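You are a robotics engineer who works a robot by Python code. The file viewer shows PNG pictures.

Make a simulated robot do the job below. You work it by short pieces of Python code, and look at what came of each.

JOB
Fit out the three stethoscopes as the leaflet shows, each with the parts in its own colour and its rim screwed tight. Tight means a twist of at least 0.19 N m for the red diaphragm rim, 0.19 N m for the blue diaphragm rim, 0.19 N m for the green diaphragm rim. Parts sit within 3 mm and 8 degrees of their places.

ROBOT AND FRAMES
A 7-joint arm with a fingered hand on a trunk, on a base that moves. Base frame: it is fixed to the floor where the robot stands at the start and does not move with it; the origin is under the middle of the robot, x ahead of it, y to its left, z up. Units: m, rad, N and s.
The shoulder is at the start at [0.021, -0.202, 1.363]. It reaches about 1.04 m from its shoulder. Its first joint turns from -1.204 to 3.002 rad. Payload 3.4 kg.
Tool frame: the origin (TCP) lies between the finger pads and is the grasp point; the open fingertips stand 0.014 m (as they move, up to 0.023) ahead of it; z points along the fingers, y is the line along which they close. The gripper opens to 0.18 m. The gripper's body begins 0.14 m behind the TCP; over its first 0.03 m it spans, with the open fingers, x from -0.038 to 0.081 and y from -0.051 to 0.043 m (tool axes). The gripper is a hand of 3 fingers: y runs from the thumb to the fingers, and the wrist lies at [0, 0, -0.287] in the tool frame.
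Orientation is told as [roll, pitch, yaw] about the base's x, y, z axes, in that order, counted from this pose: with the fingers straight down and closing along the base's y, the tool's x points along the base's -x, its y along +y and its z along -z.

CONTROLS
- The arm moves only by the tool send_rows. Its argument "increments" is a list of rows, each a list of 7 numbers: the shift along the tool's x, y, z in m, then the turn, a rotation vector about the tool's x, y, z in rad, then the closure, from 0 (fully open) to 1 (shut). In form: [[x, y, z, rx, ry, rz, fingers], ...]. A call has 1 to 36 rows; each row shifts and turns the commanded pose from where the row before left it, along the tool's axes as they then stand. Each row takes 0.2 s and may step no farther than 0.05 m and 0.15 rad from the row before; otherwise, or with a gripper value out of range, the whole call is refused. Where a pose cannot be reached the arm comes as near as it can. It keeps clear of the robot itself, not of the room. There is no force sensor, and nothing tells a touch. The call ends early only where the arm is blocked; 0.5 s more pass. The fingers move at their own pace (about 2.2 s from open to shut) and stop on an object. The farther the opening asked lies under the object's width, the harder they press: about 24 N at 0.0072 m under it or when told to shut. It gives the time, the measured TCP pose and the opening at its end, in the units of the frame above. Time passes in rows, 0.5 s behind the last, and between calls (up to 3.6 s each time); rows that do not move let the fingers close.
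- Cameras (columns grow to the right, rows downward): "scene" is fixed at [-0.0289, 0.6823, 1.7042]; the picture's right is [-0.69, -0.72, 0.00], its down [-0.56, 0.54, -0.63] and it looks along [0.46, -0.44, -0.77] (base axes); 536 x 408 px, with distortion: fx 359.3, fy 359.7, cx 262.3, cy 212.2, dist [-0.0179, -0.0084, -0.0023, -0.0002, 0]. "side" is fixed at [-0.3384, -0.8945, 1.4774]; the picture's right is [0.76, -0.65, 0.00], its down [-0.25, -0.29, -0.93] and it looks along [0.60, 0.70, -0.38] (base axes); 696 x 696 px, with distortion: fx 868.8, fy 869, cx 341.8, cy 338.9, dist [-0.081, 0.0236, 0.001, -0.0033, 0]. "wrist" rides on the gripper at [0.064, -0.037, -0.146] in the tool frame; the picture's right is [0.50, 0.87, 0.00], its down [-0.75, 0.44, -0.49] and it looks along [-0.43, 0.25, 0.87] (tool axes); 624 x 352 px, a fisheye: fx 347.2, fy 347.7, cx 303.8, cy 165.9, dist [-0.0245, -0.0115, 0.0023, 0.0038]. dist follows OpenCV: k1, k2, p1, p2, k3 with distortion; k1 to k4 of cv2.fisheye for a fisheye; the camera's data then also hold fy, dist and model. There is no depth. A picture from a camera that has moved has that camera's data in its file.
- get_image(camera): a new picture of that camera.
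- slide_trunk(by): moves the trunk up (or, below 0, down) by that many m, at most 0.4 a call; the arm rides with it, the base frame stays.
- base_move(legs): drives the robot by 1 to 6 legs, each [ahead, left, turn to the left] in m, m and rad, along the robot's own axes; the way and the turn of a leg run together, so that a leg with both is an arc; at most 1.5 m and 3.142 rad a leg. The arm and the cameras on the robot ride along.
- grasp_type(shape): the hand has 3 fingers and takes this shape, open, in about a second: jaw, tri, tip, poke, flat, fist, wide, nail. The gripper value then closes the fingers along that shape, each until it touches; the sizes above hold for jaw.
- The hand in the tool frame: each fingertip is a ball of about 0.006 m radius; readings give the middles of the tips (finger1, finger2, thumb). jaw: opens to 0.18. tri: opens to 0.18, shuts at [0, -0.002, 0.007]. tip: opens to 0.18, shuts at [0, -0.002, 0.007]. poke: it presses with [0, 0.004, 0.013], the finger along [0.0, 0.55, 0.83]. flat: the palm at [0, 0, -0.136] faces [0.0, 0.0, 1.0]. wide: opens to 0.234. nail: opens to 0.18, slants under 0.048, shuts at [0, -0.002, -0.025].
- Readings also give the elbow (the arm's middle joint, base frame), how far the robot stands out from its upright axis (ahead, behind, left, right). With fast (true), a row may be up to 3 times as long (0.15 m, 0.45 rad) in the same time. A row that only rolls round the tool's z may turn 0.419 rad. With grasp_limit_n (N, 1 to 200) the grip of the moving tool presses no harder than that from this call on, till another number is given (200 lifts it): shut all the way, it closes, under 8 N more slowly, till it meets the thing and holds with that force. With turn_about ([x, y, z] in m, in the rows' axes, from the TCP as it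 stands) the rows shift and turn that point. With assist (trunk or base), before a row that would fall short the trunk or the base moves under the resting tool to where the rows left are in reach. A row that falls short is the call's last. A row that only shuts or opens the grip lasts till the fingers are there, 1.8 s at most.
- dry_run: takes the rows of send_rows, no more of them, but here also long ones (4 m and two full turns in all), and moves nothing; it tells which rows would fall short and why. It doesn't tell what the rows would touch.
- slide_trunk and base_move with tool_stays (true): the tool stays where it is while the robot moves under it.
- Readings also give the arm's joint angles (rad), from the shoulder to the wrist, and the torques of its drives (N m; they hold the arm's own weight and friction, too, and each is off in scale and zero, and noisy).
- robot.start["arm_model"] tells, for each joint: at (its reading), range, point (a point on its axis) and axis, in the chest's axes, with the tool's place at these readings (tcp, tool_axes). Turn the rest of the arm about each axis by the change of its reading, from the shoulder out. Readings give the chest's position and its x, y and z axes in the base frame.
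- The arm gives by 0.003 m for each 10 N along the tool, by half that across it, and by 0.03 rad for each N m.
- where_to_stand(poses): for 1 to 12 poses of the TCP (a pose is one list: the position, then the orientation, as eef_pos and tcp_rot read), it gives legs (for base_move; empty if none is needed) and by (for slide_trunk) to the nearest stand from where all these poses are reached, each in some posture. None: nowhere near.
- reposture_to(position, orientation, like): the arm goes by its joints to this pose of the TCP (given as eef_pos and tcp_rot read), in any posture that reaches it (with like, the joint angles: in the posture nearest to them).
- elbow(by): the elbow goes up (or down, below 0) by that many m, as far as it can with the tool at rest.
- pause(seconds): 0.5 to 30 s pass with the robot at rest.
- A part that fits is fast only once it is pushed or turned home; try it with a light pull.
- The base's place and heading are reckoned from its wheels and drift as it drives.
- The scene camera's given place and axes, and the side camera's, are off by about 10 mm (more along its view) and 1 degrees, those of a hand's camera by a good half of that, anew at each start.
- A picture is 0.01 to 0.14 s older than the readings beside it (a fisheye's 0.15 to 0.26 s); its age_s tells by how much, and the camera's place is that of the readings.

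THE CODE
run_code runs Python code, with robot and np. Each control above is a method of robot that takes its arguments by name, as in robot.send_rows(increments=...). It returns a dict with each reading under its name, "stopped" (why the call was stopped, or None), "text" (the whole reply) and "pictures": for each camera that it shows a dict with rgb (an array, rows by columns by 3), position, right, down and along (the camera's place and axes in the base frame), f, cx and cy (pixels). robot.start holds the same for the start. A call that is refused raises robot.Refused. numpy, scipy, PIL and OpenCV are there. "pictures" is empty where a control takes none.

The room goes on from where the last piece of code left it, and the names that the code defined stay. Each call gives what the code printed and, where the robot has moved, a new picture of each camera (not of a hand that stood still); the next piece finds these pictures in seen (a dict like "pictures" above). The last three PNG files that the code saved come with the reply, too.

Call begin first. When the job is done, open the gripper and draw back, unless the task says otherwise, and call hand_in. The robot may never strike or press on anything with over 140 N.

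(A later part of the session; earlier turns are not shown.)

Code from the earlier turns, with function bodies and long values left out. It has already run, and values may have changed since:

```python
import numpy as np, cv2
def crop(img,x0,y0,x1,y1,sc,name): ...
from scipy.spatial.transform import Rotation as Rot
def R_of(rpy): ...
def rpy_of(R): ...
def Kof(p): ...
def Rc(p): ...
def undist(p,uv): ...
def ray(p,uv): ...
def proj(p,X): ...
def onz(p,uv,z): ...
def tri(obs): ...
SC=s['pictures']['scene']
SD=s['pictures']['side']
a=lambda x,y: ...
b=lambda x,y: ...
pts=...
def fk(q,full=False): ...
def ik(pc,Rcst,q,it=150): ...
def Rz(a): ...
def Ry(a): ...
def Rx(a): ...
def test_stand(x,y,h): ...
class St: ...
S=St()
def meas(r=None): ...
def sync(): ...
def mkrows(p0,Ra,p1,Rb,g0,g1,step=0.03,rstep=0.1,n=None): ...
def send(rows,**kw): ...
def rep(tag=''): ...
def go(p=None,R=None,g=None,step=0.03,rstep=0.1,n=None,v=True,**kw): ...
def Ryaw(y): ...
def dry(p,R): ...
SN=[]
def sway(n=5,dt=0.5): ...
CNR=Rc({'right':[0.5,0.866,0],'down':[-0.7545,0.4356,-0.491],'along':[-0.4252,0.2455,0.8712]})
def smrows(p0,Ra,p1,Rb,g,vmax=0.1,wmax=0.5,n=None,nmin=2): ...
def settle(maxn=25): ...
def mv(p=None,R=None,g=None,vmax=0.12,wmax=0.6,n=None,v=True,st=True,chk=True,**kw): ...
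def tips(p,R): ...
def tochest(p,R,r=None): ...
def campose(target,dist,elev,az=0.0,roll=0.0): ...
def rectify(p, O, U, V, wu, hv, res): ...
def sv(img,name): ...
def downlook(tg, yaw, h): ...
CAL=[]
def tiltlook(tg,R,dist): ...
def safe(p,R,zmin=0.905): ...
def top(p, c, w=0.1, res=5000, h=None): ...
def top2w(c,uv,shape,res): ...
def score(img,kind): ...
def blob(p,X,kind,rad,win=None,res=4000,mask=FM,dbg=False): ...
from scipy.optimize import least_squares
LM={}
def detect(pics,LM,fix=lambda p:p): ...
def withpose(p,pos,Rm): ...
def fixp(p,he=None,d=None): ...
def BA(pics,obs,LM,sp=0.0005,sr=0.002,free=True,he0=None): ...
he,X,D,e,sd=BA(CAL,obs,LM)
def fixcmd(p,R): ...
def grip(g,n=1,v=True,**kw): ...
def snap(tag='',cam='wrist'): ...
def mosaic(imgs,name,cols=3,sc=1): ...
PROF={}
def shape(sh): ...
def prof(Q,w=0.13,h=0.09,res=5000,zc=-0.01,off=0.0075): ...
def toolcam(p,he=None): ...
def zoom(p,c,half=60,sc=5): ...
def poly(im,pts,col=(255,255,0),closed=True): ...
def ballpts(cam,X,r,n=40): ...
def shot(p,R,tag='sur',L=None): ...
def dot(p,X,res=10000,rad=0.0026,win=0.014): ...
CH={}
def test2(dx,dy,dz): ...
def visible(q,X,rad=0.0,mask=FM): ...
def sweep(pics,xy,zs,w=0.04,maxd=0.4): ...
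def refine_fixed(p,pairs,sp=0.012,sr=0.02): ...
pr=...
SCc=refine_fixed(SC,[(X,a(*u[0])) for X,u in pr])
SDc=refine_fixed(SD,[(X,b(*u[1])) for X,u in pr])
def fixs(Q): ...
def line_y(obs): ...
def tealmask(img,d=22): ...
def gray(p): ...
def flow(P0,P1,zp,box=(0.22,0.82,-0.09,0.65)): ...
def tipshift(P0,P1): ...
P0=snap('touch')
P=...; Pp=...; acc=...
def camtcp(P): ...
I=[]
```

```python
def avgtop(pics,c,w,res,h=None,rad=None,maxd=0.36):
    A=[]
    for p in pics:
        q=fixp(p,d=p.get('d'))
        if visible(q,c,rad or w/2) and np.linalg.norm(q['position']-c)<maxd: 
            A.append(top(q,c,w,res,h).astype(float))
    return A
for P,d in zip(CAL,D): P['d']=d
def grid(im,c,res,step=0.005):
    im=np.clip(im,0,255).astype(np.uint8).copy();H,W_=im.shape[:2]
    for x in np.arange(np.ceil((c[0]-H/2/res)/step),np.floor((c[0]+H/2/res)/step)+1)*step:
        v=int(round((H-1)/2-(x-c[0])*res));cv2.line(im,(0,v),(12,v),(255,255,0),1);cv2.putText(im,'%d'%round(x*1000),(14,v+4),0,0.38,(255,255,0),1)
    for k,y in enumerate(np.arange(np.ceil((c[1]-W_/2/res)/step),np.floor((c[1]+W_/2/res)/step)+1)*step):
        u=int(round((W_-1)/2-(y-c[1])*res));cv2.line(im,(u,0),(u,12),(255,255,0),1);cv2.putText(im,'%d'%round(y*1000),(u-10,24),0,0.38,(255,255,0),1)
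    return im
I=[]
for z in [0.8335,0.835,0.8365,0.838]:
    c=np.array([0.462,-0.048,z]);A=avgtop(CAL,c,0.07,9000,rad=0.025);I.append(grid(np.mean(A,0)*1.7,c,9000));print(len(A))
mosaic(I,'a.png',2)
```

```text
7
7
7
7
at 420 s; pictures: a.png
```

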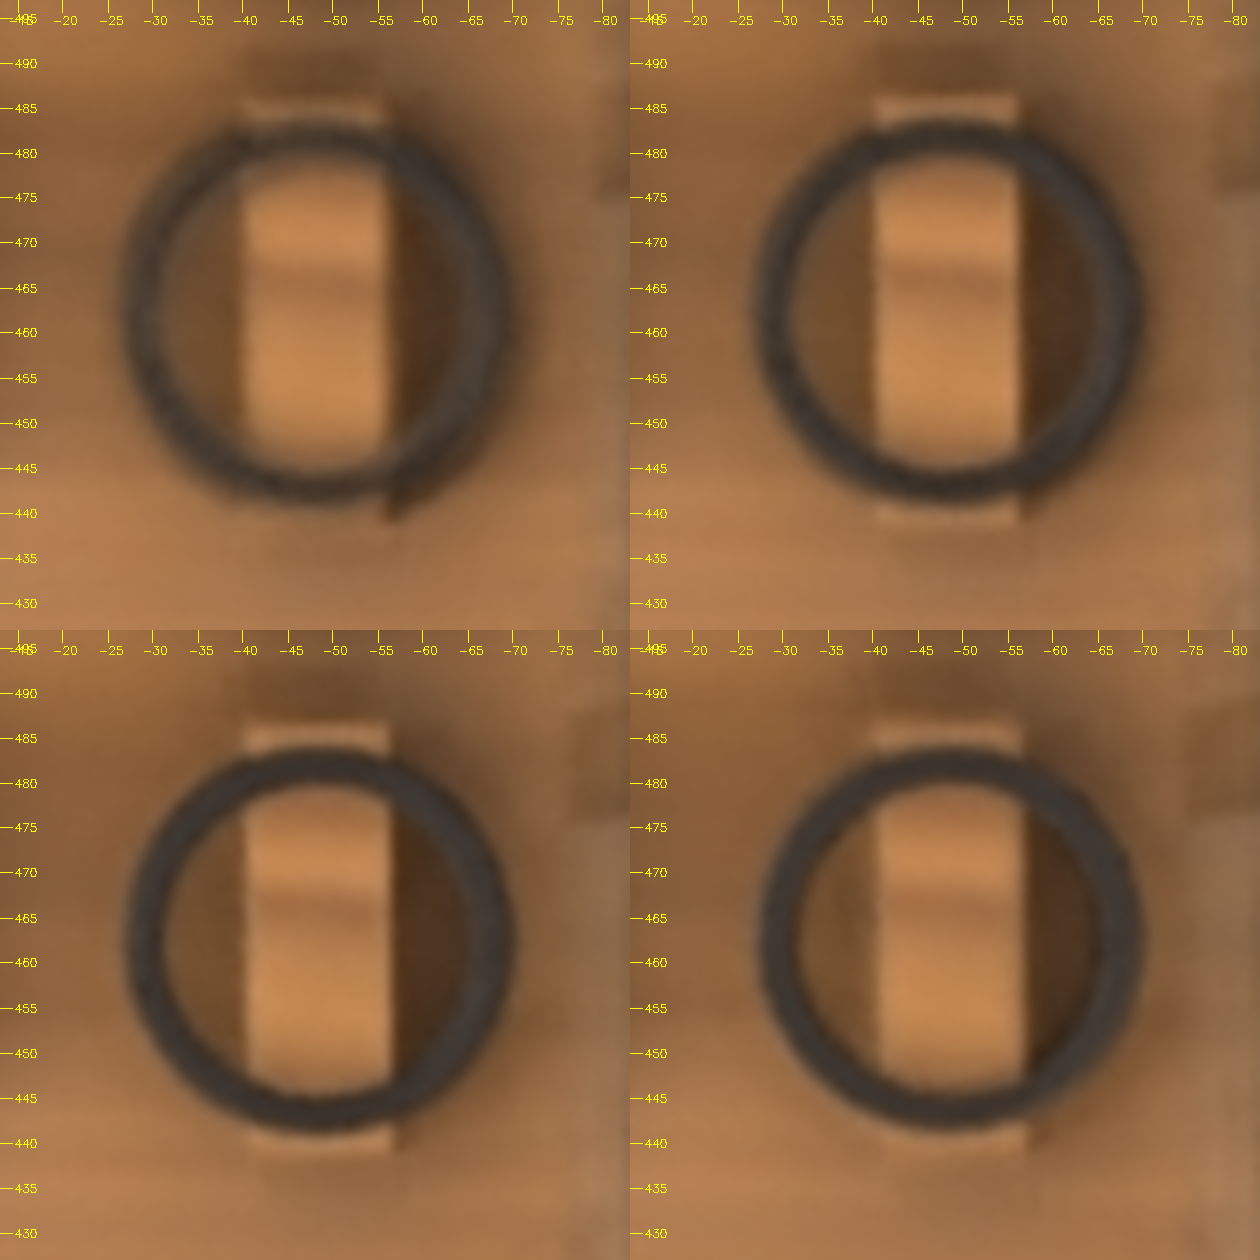

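```python
from scipy.ndimage import map_coordinates
def radial(q,c,rs,angs,fn):
    X=np.array(c)+np.stack([np.outer(np.cos(angs),rs),np.outer(np.sin(angs),rs),np.zeros((len(angs),len(rs)))],-1)
    uv=proj(q,X.reshape(-1,3));v=map_coordinates(fn(q['rgb']),[uv[:,1],uv[:,0]],order=3,mode='nearest').reshape(len(angs),len(rs))
    return v,uv.reshape(len(angs),len(rs),2)
def circfit(P_,r0=None):
    c0=P_.mean(0)
    if r0 is None:
        o=least_squares(lambda x:np.linalg.norm(P_-x[:2],axis=1)-x[2],np.r_[c0,np.linalg.norm(P_-c0,axis=1).mean()],loss='cauchy',f_scale=0.0002,x_scale=1e-3);return o.x,np.median(np.abs(o.fun))
    o=least_squares(lambda x:np.linalg.norm(P_-x[:2],axis=1)-r0,c0,loss='cauchy',f_scale=0.0002,x_scale=1e-3);return np.r_[o.x,r0],np.median(np.abs(o.fun))
redch=lambda im:im[...,0].astype(float)
def ringfit(q,c,rm=0.0196,hw=0.0019,rng=0.004,mask=None,fn=redch):
    # dark ring midline
    c=np.array(c,float);angs=np.linspace(0,2*np.pi,90,endpoint=False)
    tm=tealmask(q['rgb'],2)
    for it in range(3):
        rs=np.arange(rm-rng-2*hw,rm+rng+2*hw,0.0001);v,uv=radial(q,c,rs,angs,fn);v=np.log(np.clip(v,0,None)+8)
        k=int(hw/0.0001);ker=np.r_[np.ones(k//2+1),-np.ones(2*k)*(k//2+1)/k,np.ones(k//2+1)]
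        sc=np.array([np.convolve(x-x.mean(),ker,'same') for x in v]);sc[:,np.abs(rs-rm)>rng]=-1e9
        j=sc.argmax(1);r=rs[j];u=uv[np.arange(len(j)),j].astype(int);ok=(u[:,0]>0)&(u[:,0]<623)&(u[:,1]>0)&(u[:,1]<351);ok[ok]&=tm[u[ok,1],u[ok,0]]==0
        ok&=sc.max(1)>0.3*np.median(sc.max(1))
        x,e=circfit(c[:2]+np.c_[np.cos(angs),np.sin(angs)][ok]*r[ok,None]);c[:2]=x[:2];rng=0.0015
    return c,x[2],e
GK={}
for k,y in [('k1',0.086),('k2',0.0175),('k3',-0.0485)]:
    o=[]
    for P in CAL:
        q=fixp(P,d=P['d'])
        if visible(q,[0.4625,y,0.837],0.02):
            c,r_,e=ringfit(q,[0.4625,y,0.837]);o.append((q,proj(q,c)))
    X,e=tri(o);GK[k]=X;print(k,X,r_,len(o),np.abs(e).max())
def tilt(w): return np.radians(np.interp(w,[0,0.006,0.0125,0.027,0.044,0.054,0.09,0.18],[36,35,33,29,25,23,14,-12]))
def fsdf(Pw,p,R,w):
    # distance of world points to each finger (capsule + thimble); returns (3,N)
    Pt=(Pw-p)@R;t=tilt(w);out=[]
    for an in [np.pi/6,5*np.pi/6,-np.pi/2]:
        er=np.array([np.cos(an),np.sin(an),0]);et=np.array([-np.sin(an),np.cos(an),0]);ez=np.array([0,0,1.])
        d=Pt-(er*(w/2+0.006)+ez*0.0072);ax=-er*np.sin(t)+ez*np.cos(t);nr=er*np.cos(t)+ez*np.sin(t)
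        A_,N_,T_=d@ax,d@nr,d@et
        cap=np.sqrt((A_-np.clip(A_,-0.085,0))**2+N_**2+T_**2)-0.006
        rr=np.hypot(N_-0.0055,T_);th=np.hypot(np.maximum(rr-0.0014,0),np.maximum(A_+0.0042,0))-0.010
        th=np.maximum(th,-0.0193-A_)
        out.append(np.minimum(cap,th))
    return np.array(out)
def cyl(c,r,z0,z1,r0=0):
    a_=np.linspace(0,2*np.pi,120,endpoint=False);L_=[]
    for rr,z in [(r,z0),(r,z1),(r,(z0+z1)/2)]+[(x,z1) for x in np.arange(r0,r,0.002)]: L_.append(np.c_[c[0]+rr*np.cos(a_),c[1]+rr*np.sin(a_),np.full(120,z)])
    return np.concatenate(L_)
def boxtop(c,lx,ly,z,yaw=0,st=0.001):
    xx,yy=np.meshgrid(np.linspace(-lx/2,lx/2,int(lx/st)+1),np.linspace(-ly/2,ly/2,int(ly/st)+1));P_=np.c_[xx.ravel(),yy.ravel(),np.zeros(xx.size)]@Rz(yaw).T
    return P_+[c[0],c[1],z]
OB={}
for i in '123':
    OB['d'+i]=cyl(LM['d'+i][0],0.022,0.8358,0.837);OB['k'+i]=cyl(GK['k'+i],0.0215,0.836,0.8382,0.018);OB['blk'+i]=boxtop((0.4626,LM['d'+i][0][1]),0.048,0.016,0.8358)
for k in ['er1','er2','eb1','eb2','eg1','eg2']: OB[k]=np.r_[cyl(LM[k][0]+[0.002,0,0],0.0068,0.831,0.836),cyl(LM[k][0]-[0.002,0,0],0.0068,0.831,0.836)]
OB['rimb']=cyl((0.587,0.0848),0.028,0.825,0.834,0.019);OB['tb']=boxtop(LM['tb'][0],0.028,0.02,0.838,-0.45)
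OB['gray']=boxtop((0.43,0.147),0.39,0.02,0.828,st=0.002)
def clear(p,R,w,skip=(),n=3):
    d={k:fsdf(v,np.array(p),R,w).min() for k,v in OB.items() if k not in skip}
    return ' '.join('%s %.1f'%(k,d[k]*1000) for k in sorted(d,key=d.get)[:n])
for dz in [0,0.001,0.002,0.003]:
    for yaw in [-0.15,0,0.15]:
        p=GK['k3']+[0,0,0.0072+dz];print(dz,yaw,'open:',clear(p,Ryaw(yaw),0.049,['k3']),'| shut:',clear(p,Ryaw(yaw),0.042,['k3']))
```

```text
k1 [0.4633 0.085  0.8362] 0.01952596555813921 12 0.6
k2 [0.4623 0.0166 0.8365] 0.01952509991449952 13 0.3
k3 [ 0.4626 -0.0489  0.8365] 0.019457758383771943 11 0.3
0 -0.15 open: d3 -5.2 blk3 -0.9 er2 17.6 | shut: blk3 -4.2 d3 -3.0 k2 18.6
0 0 open: d3 -0.6 blk3 1.0 er2 15.8 | shut: blk3 -1.1 d3 0.9 er2 18.6
0 0.15 open: blk3 -0.9 d3 4.6 er2 15.9 | shut: blk3 -4.2 d3 5.5 er2 18.7
0.001 -0.15 open: d3 -4.9 blk3 -0.7 er2 18.0 | shut: blk3 -3.6 d3 -2.7 k2 18.6
0.001 0 open: d3 -0.5 blk3 1.2 er2 16.2 | shut: blk3 -0.8 d3 1.1 er2 19.0
0.001 0.15 open: blk3 -0.6 d3 4.7 er2 16.3 | shut: blk3 -3.6 d3 5.7 k2 18.9
0.002 -0.15 open: d3 -4.5 blk3 -0.3 k2 18.3 | shut: blk3 -2.8 d3 -2.4 k2 18.7
0.002 0 open: d3 -0.2 blk3 1.5 er2 16.6 | shut: blk3 -0.4 d3 1.4 er2 19.5
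0.002 0.15 open: blk3 -0.2 d3 4.9 er2 16.7 | shut: blk3 -2.8 d3 5.9 k2 19.0
0.003 -0.15 open: d3 -4.0 blk3 0.2 k2 18.4 | shut: d3 -2.0 blk3 -1.9 k2 18.8
0.003 0 open: d3 0.1 blk3 1.9 er2 17.0 | shut: blk3 0.1 d3 1.7 er2 19.9
0.003 0.15 open: blk3 0.3 d3 5.1 er2 17.1 | shut: blk3 -1.9 d3 6.1 k2 19.0
at 420 s; pictures: none, as the robot has not moved
```

```python
def mind(p,R,w,keys): return min(fsdf(OB[k],np.array(p),R,w).min() for k in keys)
def plan_gasket(k,yaw0,dz=0.0008,maxshift=0.004):
    c=GK[k];near=[x for x in OB if x!=k and np.linalg.norm(OB[x][:,:2]-c[:2],axis=1).min()<0.06]
    out=[]
    for dx in np.arange(-0.003,0.0011,0.001):
        for dy in np.arange(-0.004,0.0041,0.001):
            if np.hypot(dx,dy)>maxshift+1e-6: continue
            for dyaw in [-0.1,-0.05,0,0.05,0.1]:
                R=Ryaw(yaw0+dyaw);p=c+[dx,dy,0.0072+dz]
                dirs=np.array([[np.cos(a_),np.sin(a_),0] for a_ in [np.pi/6,5*np.pi/6,-np.pi/2]])@R.T
                w=2*(0.0213+0.0017+(-(dirs[:,:2]@[dx,dy])).max())
                m=min(mind(p,R,w,near),mind(p,R,0.0415,near));out.append((m,dx,dy,dyaw,w))
    out.sort(reverse=True);return out
o=plan_gasket('k3',0.0)
for x in o[:8]: print(np.round(np.array(x)*1000,1))
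print(dry(GK['k3']+[0,0,0.05],Ryaw(0.05)))
```

```text
[ 1.4  0.   4.  50.  54. ]
[ 1.  0.  4.  0. 54.]
[ 1. -1.  3.  0. 52.]
[ 1.  -2.   3.  50.  52.2]
[ 0.8 -1.   3.  50.  52.1]
[ 0.7  0.   3.   0.  52. ]
[ 0.7 -2.   3.   0.  52. ]
[ 0.6  0.   3.  50.  52. ]
every row is in reach
fingertips at the last pose, as now bent (base frame): [[0.453, -0.044, 0.879], [0.471, -0.043, 0.879], [0.463, -0.058, 0.879]]
at 420 s; pictures: scene, wrist, side
```

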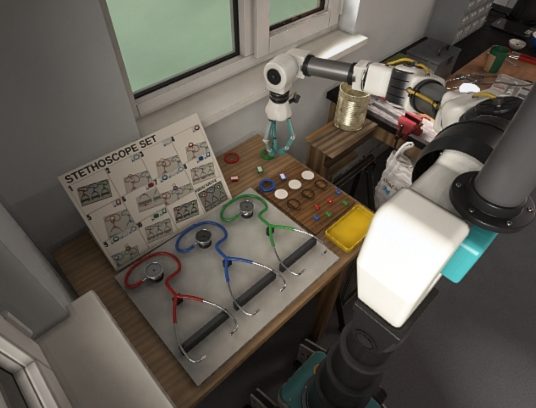

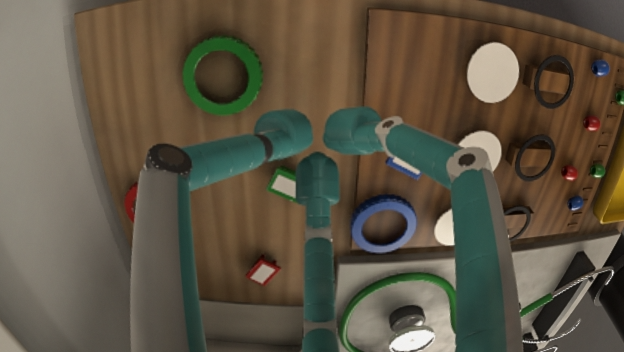

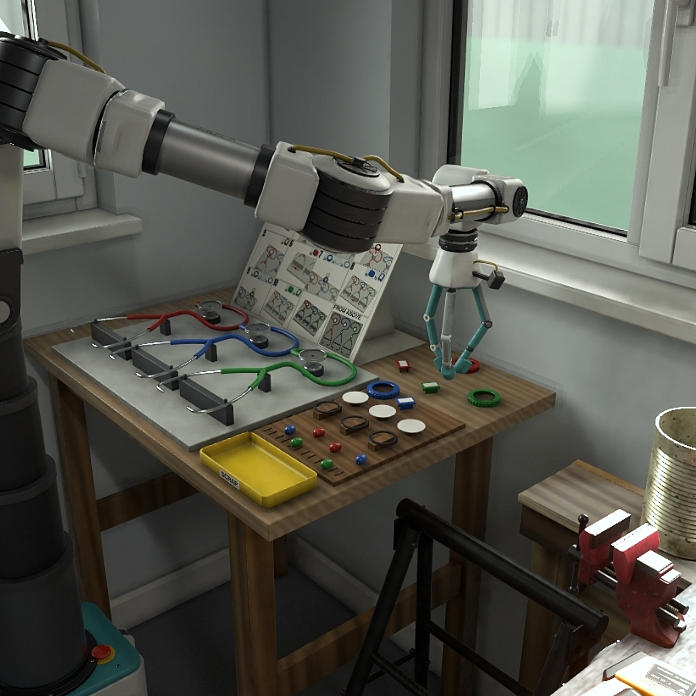

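```python
def discfit(q,c,r0=0.022,rng=0.003,fn=lambda im:im[...,2].astype(float),sign=-1,fixr=False,minstep=25):
    c=np.array(c,float);angs=np.linspace(0,2*np.pi,90,endpoint=False);tm=tealmask(q['rgb'],3)
    for it in range(2):
        rs=np.arange(r0-rng-0.002,r0+rng+0.002,0.0001);v,uv=radial(q,c,rs,angs,fn)
        d=sign*(np.roll(v,-7,1)-np.roll(v,7,1));d[:,np.abs(rs-r0)>rng]=-1e9;j=d.argmax(1);r=rs[j];u=uv[np.arange(len(j)),j].astype(int)
        ok=(u[:,0]>1)&(u[:,0]<622)&(u[:,1]>1)&(u[:,1]<350);ok[ok]&=tm[u[ok,1],u[ok,0]]==0;ok&=d.max(1)>max(minstep,0.4*np.percentile(d.max(1),80))
        if ok.sum()<25: return None
        Pp=c[:2]+np.c_[np.cos(angs),np.sin(angs)][ok]*r[ok,None];x,e=circfit(Pp,r0 if fixr else None);c[:2]=x[:2];rng=0.0015
    inl=np.abs(np.linalg.norm(Pp-x[:2],axis=1)-x[2])<0.0004
    return c,x[2],e,int(inl.sum())
MAP={k:(LM[k][0].copy(),'disc' if k[0]=='d' else LM[k][1],LM[k][2]) for k in LM}
for k in GK: MAP[k]=(GK[k],'ring',0.0195)
for k in CH: MAP['ch'+k]=(CH[k],'dot',0.003)
def observe(P,q=None):
    q=q or fixp(P);tm=tealmask(P['rgb'],5);o=[]
    for k,(X,kind,rad) in MAP.items():
        if np.linalg.norm(q['position']-X)>0.36 or not visible(q,X,0,None): continue
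        try:
            if kind=='disc':
                f=discfit(q,X)
                if f and f[3]>60 and abs(f[1]-0.022)<0.0006: o.append((k,proj(q,f[0]),0.2))
            elif kind=='ring':
                if visible(q,X,0.012,None):
                    c,r_,e=ringfit(q,X,rng=0.003)
                    if e<0.00015 and abs(r_-0.0195)<0.0004: o.append((k,proj(q,c),0.3))
            elif kind=='dot':
                if visible(q,X,0.005,tm):
                    d=dot(q,X,win=0.008)
                    if d: o.append((k,d[0],0.3))
            else:
                f=blob(q,X,kind,rad,mask=tm)
                if f and np.linalg.norm(f[1]-X)<0.004 and (0.0095<f[2]<0.0112 if kind=='w' else 0.0075<f[2]<0.0102): o.append((k,f[0],0.3 if kind=='w' else 0.5))
        except Exception as e: pass
    return o
def locate(P,v=True,extra=()):
    o=observe(P);pt,Rt=camtcp(P);pe,Re=meas(P['last'])
    d0=np.r_[0.4*(pe-pt),0.3*Rot.from_matrix(Re@Rt.T).as_rotvec()]
    if not o: P['d']=d0
    else:
        X=np.array([MAP[k][0] for k,_,_ in o]);U=np.array([u for _,u,_ in o]);sg=np.array([w for _,_,w in o])[:,None]
        r=least_squares(lambda d:np.r_[((proj(fixp(P,d=d),X)-U)/sg).ravel(),(d-d0)[:3]/0.0006,(d-d0)[3:]/0.0012],d0,loss='soft_l1',f_scale=1.5,x_scale=1e-3);P['d']=r.x
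        if v: print('  loc',{k:float(np.round(np.hypot(*e),1)) for (k,_,_),e in zip(o,proj(fixp(P,d=r.x),X)-U)},'d',np.round(r.x*1000,1))
    P['tcp']=(pt+P['d'][:3],Rot.from_rotvec(P['d'][3:]).as_matrix()@Rt);P['q']=fixp(P,d=P['d'])
    return P['tcp']
def gw(w): return float(np.clip(1-w/0.18,0,1))
def servo(p,R=None,tol=0.0005,ztol=None,n=5,loc=None,v=True):
    p=np.array(p,float);ztol=ztol or tol*1.4
    for i in range(n+1):
        P=snap('servo');pt,Rt=(loc or locate)(P,False);e=p-pt
        er=np.zeros(3) if R is None else Rot.from_matrix(R@Rt.T).as_rotvec()
        if v: print('  servo err mm',np.round(e*1000,2),'mrad',np.round(er*1000,1))
        if (np.linalg.norm(e[:2])<tol and abs(e[2])<ztol and np.linalg.norm(er)<0.012) or i==n: break
        assert np.linalg.norm(e)<0.008
        mv(S.p+e*(0.9 if i==0 else 0.7),Rot.from_rotvec(er*(np.linalg.norm(er)>0.008)).as_matrix()@S.R,n=3,v=False)
    return P
grip(gw(0.054),2)
gp=GK['k3']+[-0.0005,0.004,0.008];gR=Ryaw(0.04)
mv(gp+[0,0,0.06],gR);mv(gp+[0,0,0.016],vmax=0.05)
P=servo(gp+[0,0,0.016],gR);locate(P)
crop(P['rgb'],170,20,470,280,4.5,'a.png')
```

```text
g 0.7 w 0.0537 [[0.0292, 0.0156, 0.0072], [-0.0288, 0.0177, 0.0071], [0.0006, -0.0337, 0.007]]
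s2 t 426.8 pos [ 0.4619 -0.044   0.9039] rpy [ 0.    -0.001  0.046] err mm [-0.2  0.9 -0.6] rot [ 0.    -0.001  0.006] w 0.0537 q [ 0.85  1.23 -1.12  1.72 -1.84  1.37  2.  ]
s1 t 430.1 pos [ 0.4625 -0.0438  0.8594] rpy [ 0.    -0.001  0.046] err mm [ 0.4  1.1 -1.1] rot [ 0.    -0.001  0.006] w 0.0537 q [ 0.79  1.19 -1.14  1.66 -1.88  1.29  1.99]
  servo err mm [-1.33 -1.46  0.07] mrad [-0.8  3.  -5.6]
  servo err mm [ 0.74  0.82 -0.29] mrad [-0.5  2.7 -5.1]
  servo err mm [-0.29  0.52  0.01] mrad [ 0.   1.7 -5.6]
  servo err mm [-0.15 -0.65  0.08] mrad [-1.6  1.8 -6.1]
  servo err mm [0.76 0.2  0.69] mrad [-1.4  2.8 -5.6]
  servo err mm [-0.21 -0.17  0.07] mrad [-0.8  3.1 -5.6]
  loc {'d1': 0.2, 'd3': 0.2, 'er2': 0.6, 'eb1': 0.3, 'eg1': 0.2, 'k2': 0.0, 'k3': 0.1} d [-0.1  0.4  0.5  0.1 -0.   0.6]
at 447 s; pictures: scene, wrist, side, a.png
```

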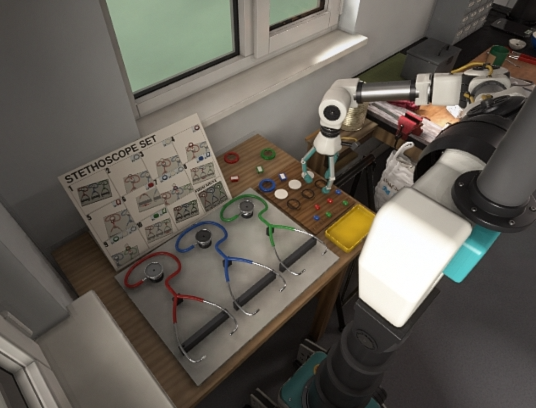

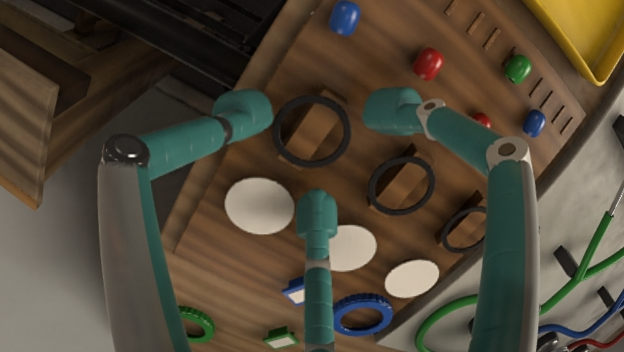

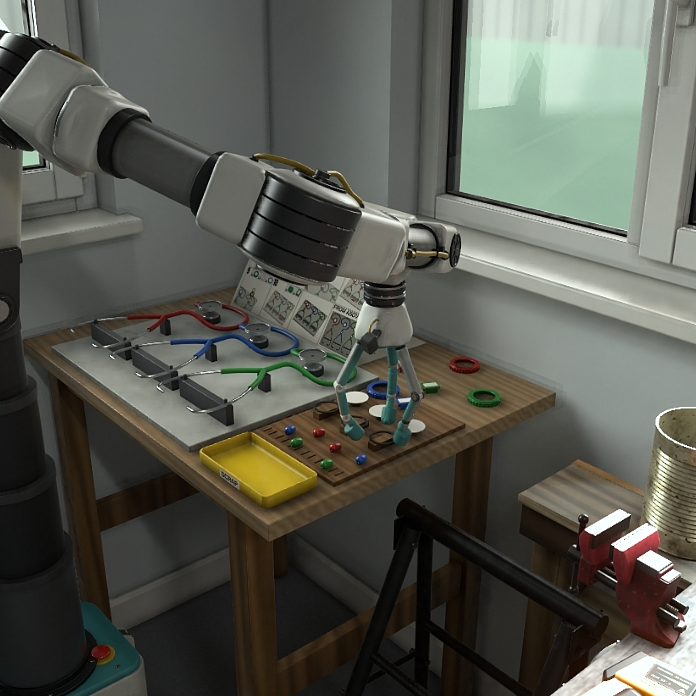

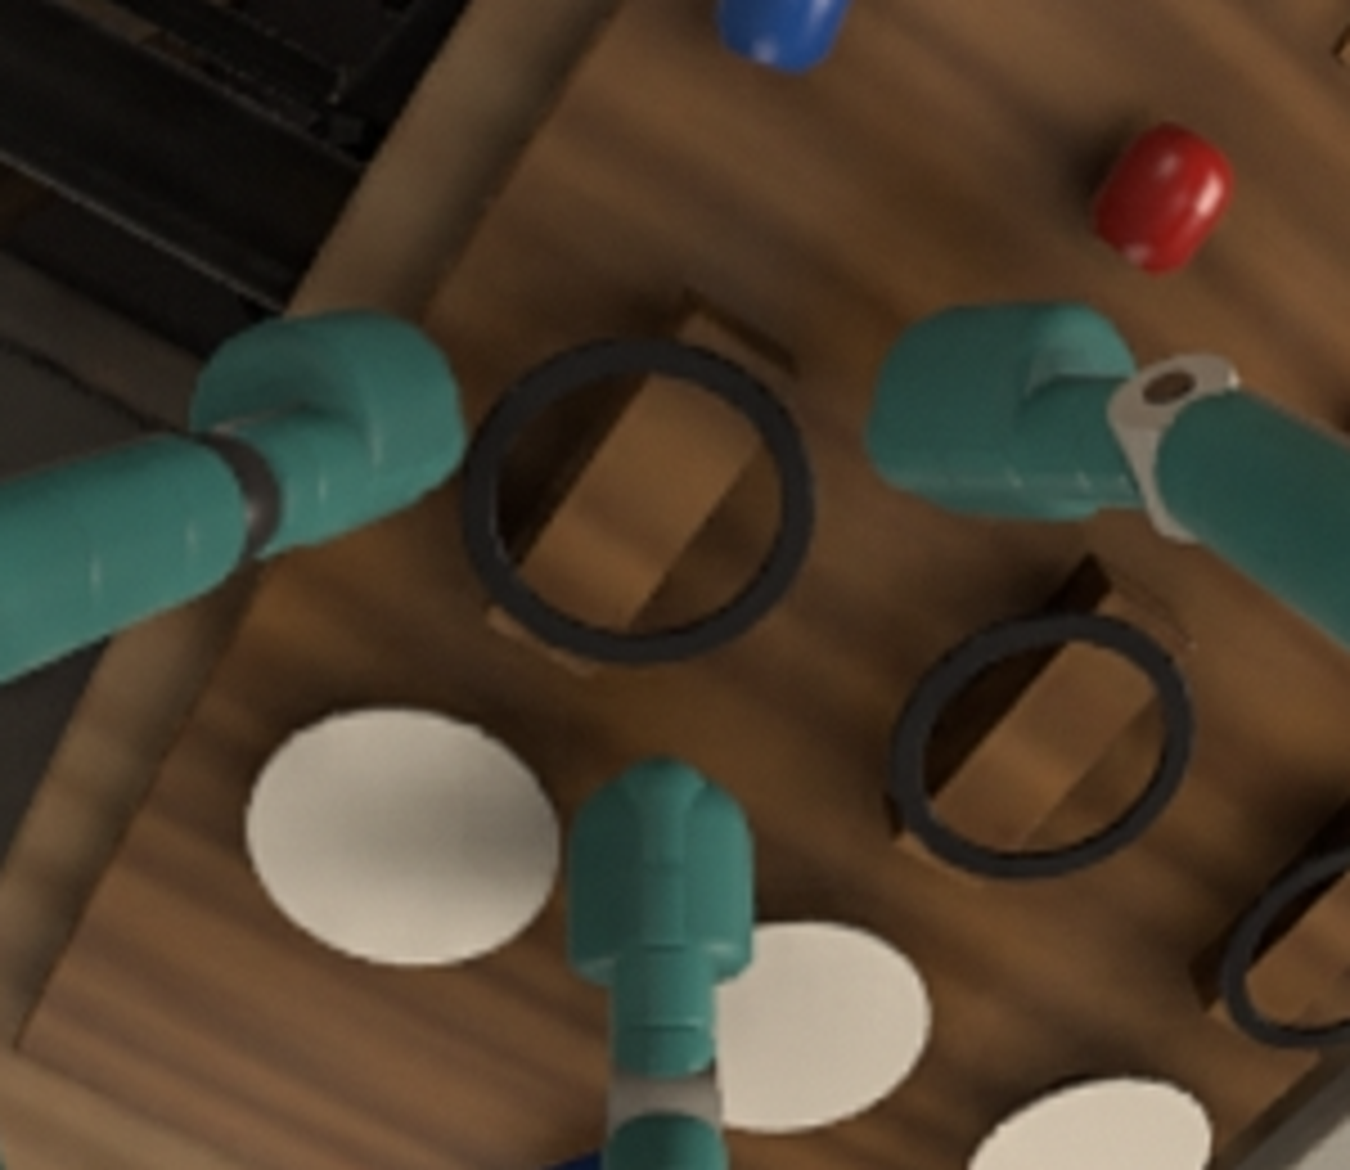

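```python
mv(S.p-[0,0,0.010],vmax=0.02);P=servo(gp+[0,0,0.006],gR,tol=0.0007,n=2)
mv(S.p-[0,0,0.006],vmax=0.015);P=servo(gp,gR,tol=0.0007,n=2);locate(P)
print(P['tcp'][0],gp, discfit(P['q'],MAP['d3'][0]),ringfit(P['q'],GK['k3']))
crop(P['rgb'],170,20,470,280,4.5,'a.png')
```

```text
s4 t 452.0 pos [ 0.4614 -0.0445  0.8496] rpy [ 0.    -0.001  0.046] err mm [-0.2  1.1 -1.3] rot [ 0.    -0.001  0.006] w 0.0537 q [ 0.78  1.18 -1.14  1.65 -1.89  1.27  1.98]
  servo err mm [ 0.27 -0.11 -0.19] mrad [-1.1  2.  -5.6]
s2 t 455.2 pos [ 0.4614 -0.0463  0.8438] rpy [ 0.    -0.001  0.046] err mm [-0.2 -0.7 -1.1] rot [ 0.    -0.001  0.006] w 0.0537 q [ 0.77  1.18 -1.15  1.64 -1.89  1.26  1.98]
  servo err mm [ 0.39  0.29 -0.7 ] mrad [-0.9  2.3 -5.5]
  loc {'d1': 0.2, 'd3': 0.1, 'er2': 0.3, 'eb1': 0.3, 'eg1': 0.2, 'k2': 0.1, 'k3': 0.1} d [-0.1  0.5  0.7 -0.1 -0.3  0.5]
[ 0.4617 -0.0452  0.8452] [ 0.4621 -0.0449  0.8445] (array([ 0.5221, -0.0483,  0.837 ]), np.float64(0.021797320846576585), np.float64(9.609217274984122e-05), 87) (array([ 0.4626, -0.0489,  0.8365]), np.float64(0.01963913966209627), np.float64(0.00015806203748799236))
at 455 s; pictures: scene, wrist, side, a.png
```

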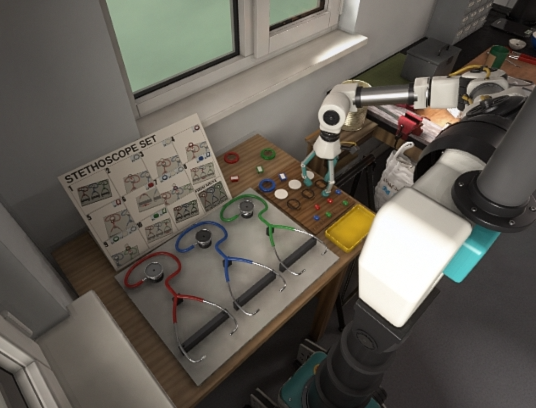

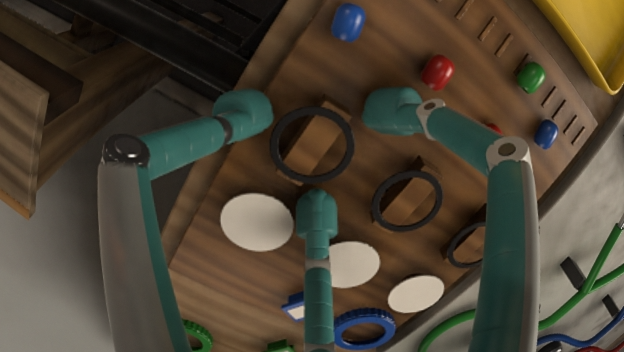

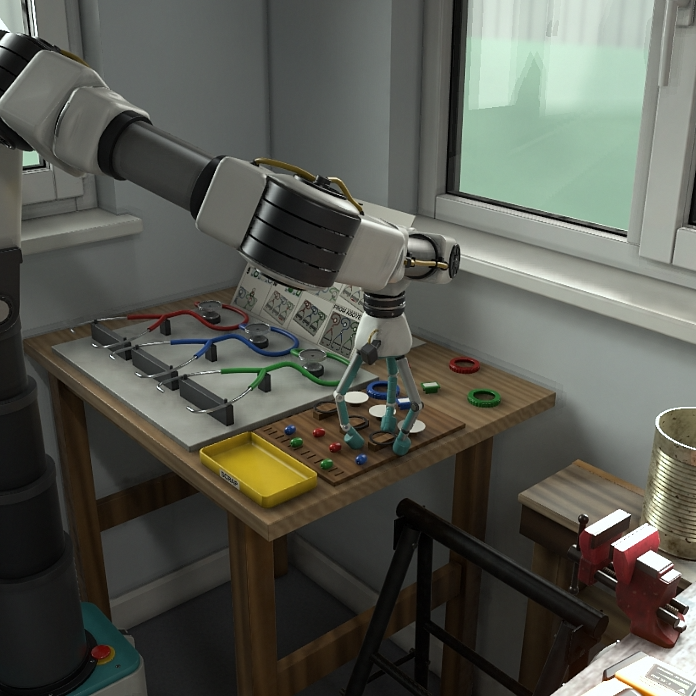

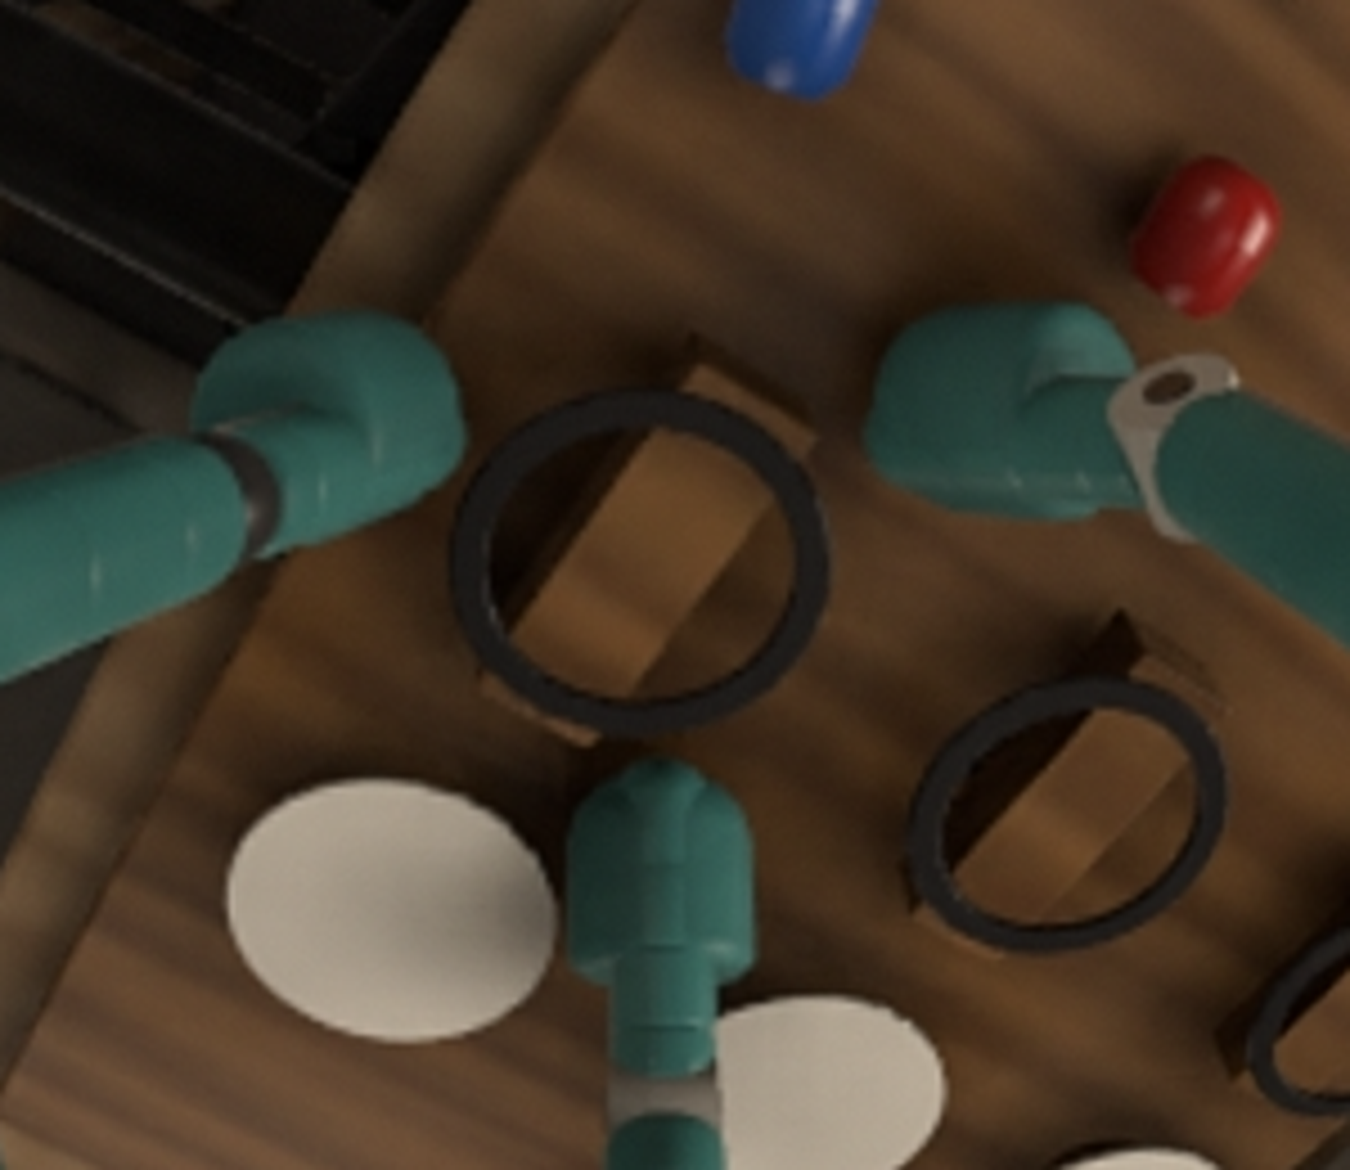

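```python
del MAP['k3']
grip(gw(0.048),1,grasp_limit_n=4);P1=snap()
grip(gw(0.036),3);P=snap();locate(P)
print(P['tcp'][0],ringfit(P['q'],GK['k3']+[0,0.004,0]),discfit(P['q'],MAP['d3'][0]))
mosaic([P1['rgb'][60:250,200:440],P['rgb'][60:250,200:440]],'a.png',2,3.3)
```

```text
g 0.7333333333333334 w 0.0472 [[0.0266, 0.0146, 0.0065], [-0.0251, 0.0146, 0.0063], [0.0003, -0.0317, 0.0082]]
g 0.8 w 0.0358 [[0.0189, 0.0121, 0.007], [-0.0193, 0.0109, 0.0071], [0.0006, -0.0231, 0.0066]]
  loc {'d1': 0.2, 'd3': 0.2, 'er2': 0.5, 'eb1': 0.3, 'eg1': 0.2, 'k2': 0.1} d [-0.1  0.4  0.8 -0.  -0.1  0.5]
[ 0.4617 -0.0452  0.8452] (array([ 0.4619, -0.0445,  0.8365]), np.float64(0.01828047532581117), np.float64(8.918463592589437e-05)) (array([ 0.5222, -0.0483,  0.837 ]), np.float64(0.021794362823859513), np.float64(0.00010094848766413998), 88)
at 459 s; pictures: scene, wrist, side, a.png
```

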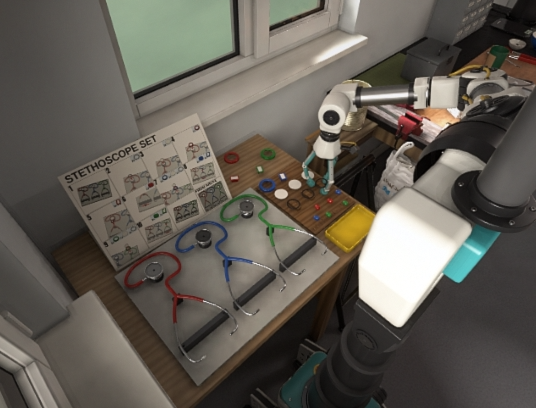

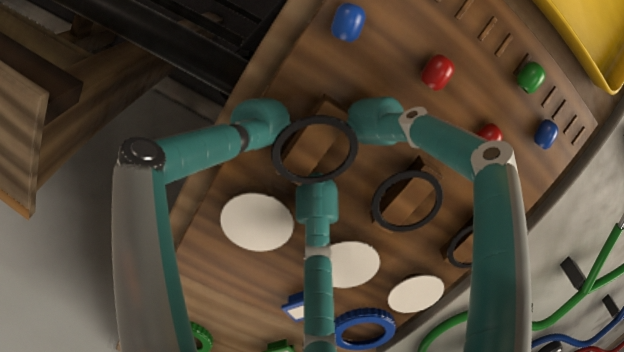

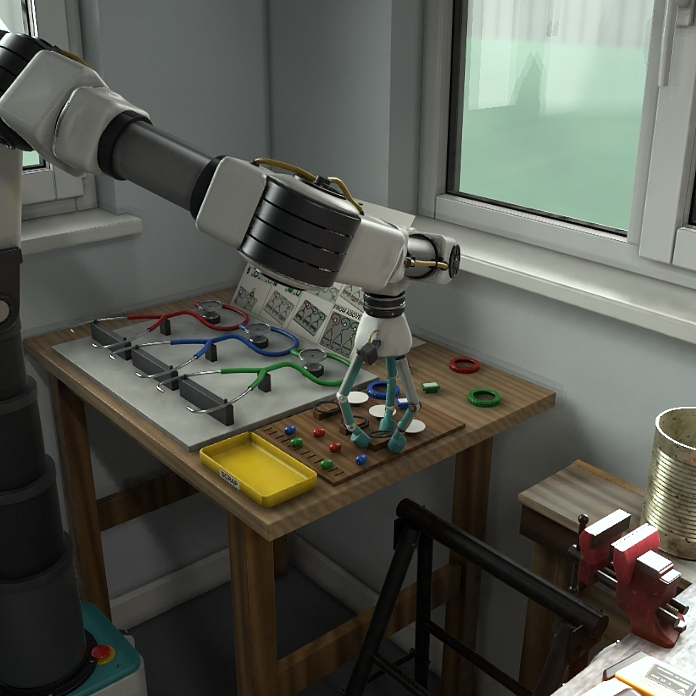

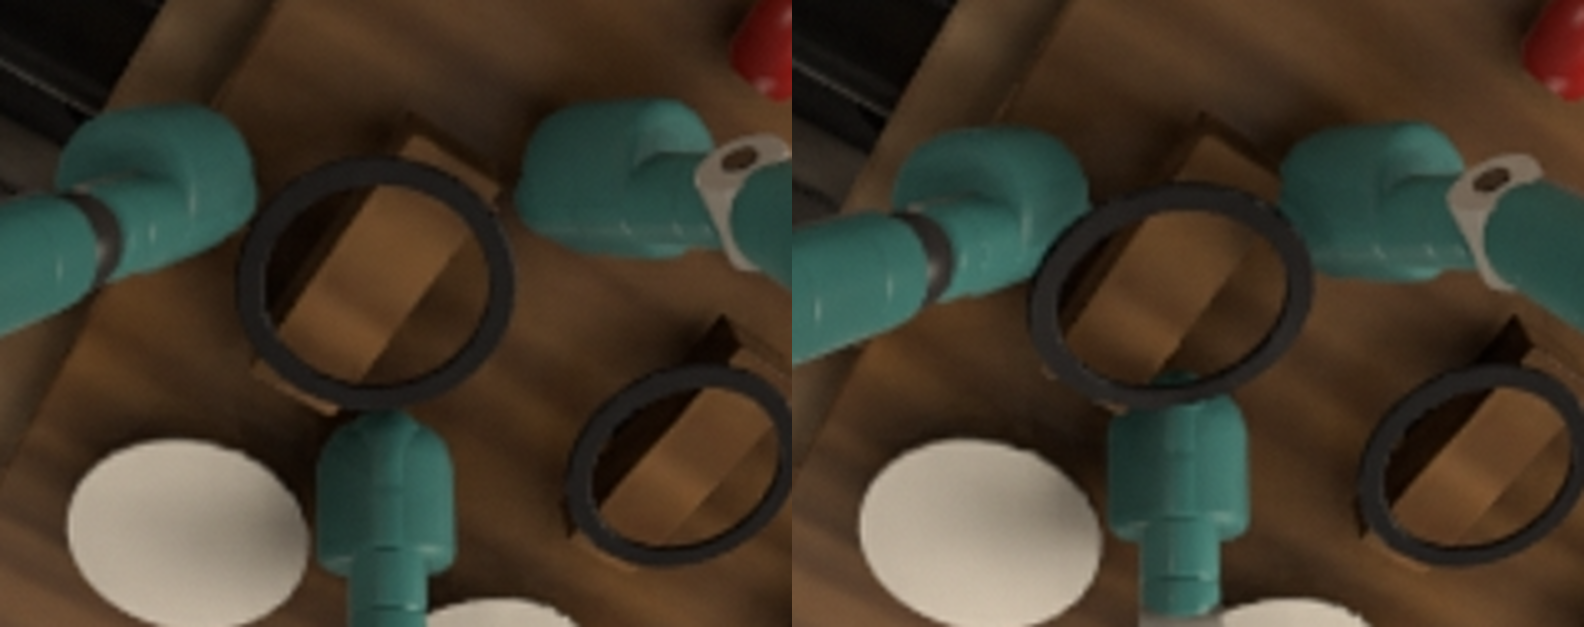

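```python
def ringpts(x,r,n=72):
    a_=np.linspace(0,2*np.pi,n,endpoint=False);return x[:3]+(r*np.c_[np.cos(a_),np.sin(a_),0*a_])@Rot.from_rotvec([x[3],x[4],0]).as_matrix().T
def ring3d(cam,x0,rm=0.01955):
    img=cv2.GaussianBlur(cam['rgb'].astype(float),(0,0),0.6);v=np.log(img[...,0]+img[...,1]+10)
    def sm(Pp): uv=proj(cam,Pp);return map_coordinates(v,[uv[:,1],uv[:,0]],order=1)
    def cost(x):
        x=x*np.array([1e-3]*3+[0.05]*2)
        return (sm(ringpts(x,rm))+sm(ringpts(x,rm-0.001))+sm(ringpts(x,rm+0.001))-1.5*(sm(ringpts(x,rm-0.003))+sm(ringpts(x,rm+0.003)))).mean()
    from scipy.optimize import minimize
    best=None
    for x_ in x0:
        xs=np.array(x_)/np.array([1e-3]*3+[0.05]*2)
        o=minimize(cost,xs,method='Nelder-Mead',options=dict(initial_simplex=np.r_[[xs],xs+1.5*np.eye(5)],xatol=0.01,fatol=1e-5,maxiter=1500))
        if best is None or o.fun<best.fun: best=o
    return best.x*np.array([1e-3]*3+[0.05]*2),best.fun
tc=toolcam(P)
x,c_=ring3d(tc,[[0,0,0.002,a1,a2] for a1 in (0.15,0.3) for a2 in (0,0.15,0.3)]+[[0.002,-0.002,0.002,0.3,0.1]]);print(x,c_)
RP=ringpts(x,0.0213,12);print(np.round(RP[[1,5,9]]*1000,1))
x1,c1=ring3d(toolcam(P1),[[0,-0.002,0.008,0,0]]);print(x1,c1)
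im,f=zoom(P,(316,150),60,7);poly(im,f(proj(tc,ringpts(x,0.0213))));poly(im,f(proj(tc,ringpts(x,0.0178))))
Q=snap('x','side');im2,_=zoom(Q,(382,430),42,10)
mosaic([im,im2],'a.png',2);print(S.r['joint torques'])
```

```text
[-0.0057  0.0043  0.0199  0.2944  0.0953] -0.975743503418074
[[ 12.8  14.7  21.2]
 [-23.9  14.2  24.7]
 [ -6.  -16.1  13.7]]
[ 0.0008 -0.0044  0.0045 -0.0047  0.0816] -1.208460557852308
[14.16, 11.74, 9.1, 2.25, 0.62, 0.13, 0.01]
at 459 s; pictures: a.png
```

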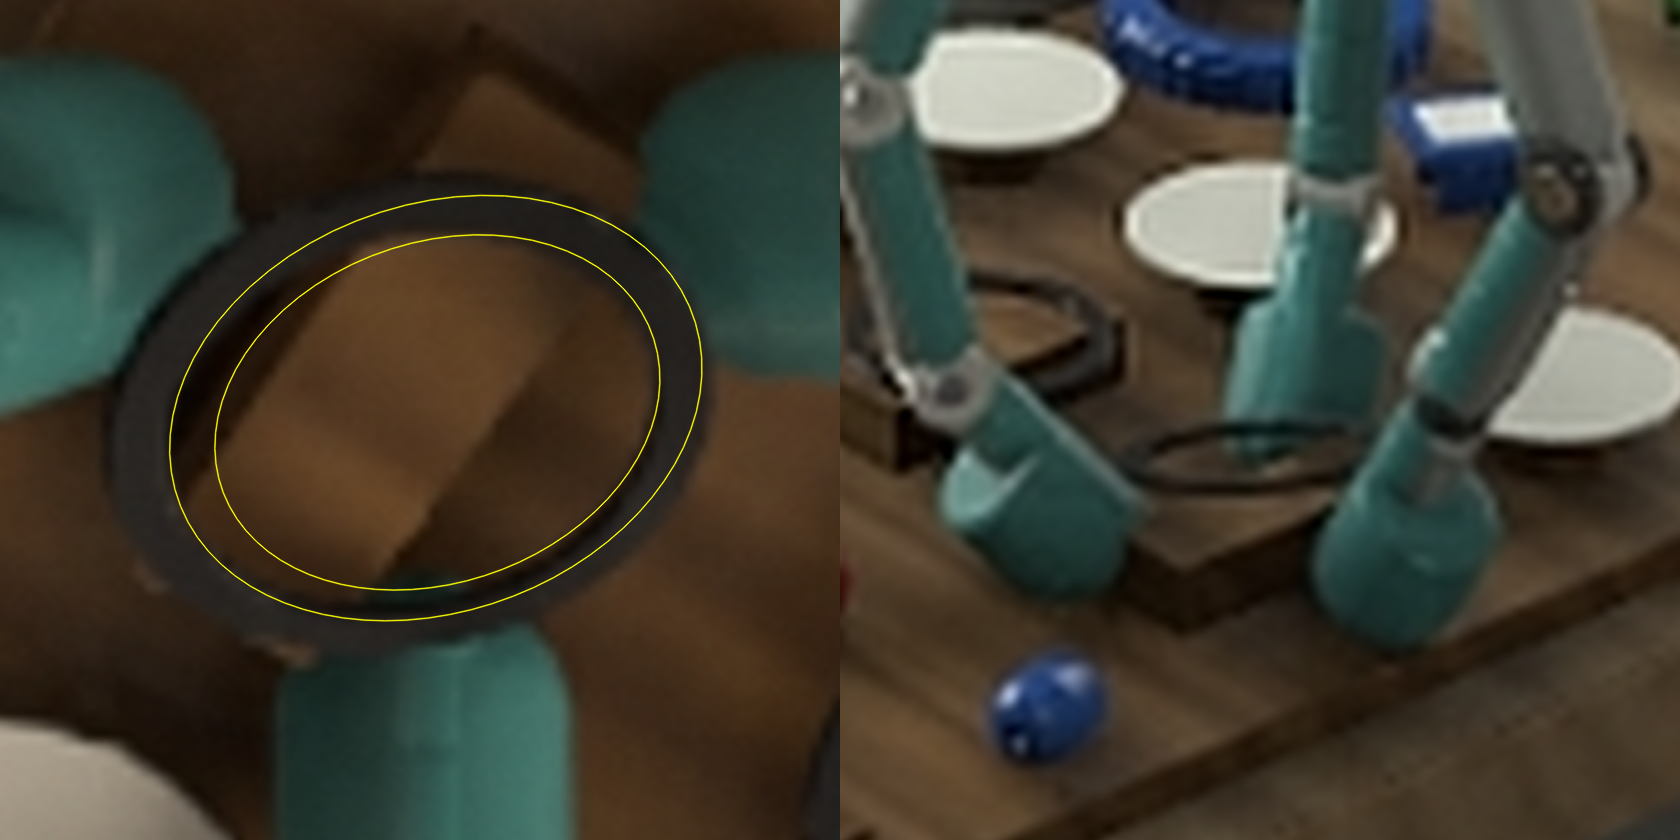

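```python
from scipy.optimize import minimize
def ringness(rgb):
    f=cv2.GaussianBlur(rgb.astype(float),(0,0),0.6)+2;r,g,b_=f[...,0],f[...,1],f[...,2]
    c=np.hypot(np.log(b_/r)+0.08,1.5*(np.log(g/r)+0.03))
    return np.clip(1.15-c/0.5,0,1)*np.clip((95-(r+g+b_)/3)/30,0,1)
def ring3d(cam,x0,rm=0.01955,v=None):
    v=ringness(cam['rgb']) if v is None else v
    def sm(Pp): uv=proj(cam,Pp);return map_coordinates(v,[uv[:,1],uv[:,0]],order=1)
    scl=np.array([1e-3]*3+[0.05]*2)
    def cost(x):
        x=x*scl
        return -(sm(ringpts(x,rm))+sm(ringpts(x,rm-0.0014))+sm(ringpts(x,rm+0.0014))-1.0*(sm(ringpts(x,rm-0.0027))+sm(ringpts(x,rm+0.0027)))).mean()
    best=None
    for x_ in x0:
        xs=np.array(x_)/scl
        o=minimize(cost,xs,method='Nelder-Mead',options=dict(initial_simplex=np.r_[[xs],xs+1.5*np.eye(5)],xatol=0.01,fatol=1e-5,maxiter=1500))
        if best is None or o.fun<best.fun: best=o
    return best.x*scl,best.fun
x,c_=ring3d(tc,[[0,0,0.002,a1,a2] for a1 in (0.15,0.3) for a2 in (0,0.15,0.3)]+[[0.002,-0.002,0.002,0.3,0.1]]);print(x,c_)
RP=ringpts(x,0.0213,12);print(np.round(RP[[1,5,9]]*1000,1))
x1,c1=ring3d(toolcam(P1),[[0,-0.002,0.008,0,0]]);print(x1,c1)
im,f=zoom(P,(316,150),60,7);poly(im,f(proj(tc,ringpts(x,0.0213))));poly(im,f(proj(tc,ringpts(x,0.0178))))
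im2,f2=zoom(Q,(382,430),42,10);pt,Rt=P['tcp'];poly(im2,f2(proj(fixs(Q),pt+ringpts(x,0.0195)@Rt.T)))
mosaic([im,im2],'a.png',2)
```

```text
[-0.0004 -0.0016  0.0031  0.2516  0.1229] -2.230356434678067
[[ 18.1   9.    3.5]
 [-18.5   8.4   8. ]
 [ -0.7 -22.3  -2.2]]
[-0.0015 -0.0015  0.0101  0.0109 -0.0484] -2.12213533692993
at 459 s; pictures: a.png
```

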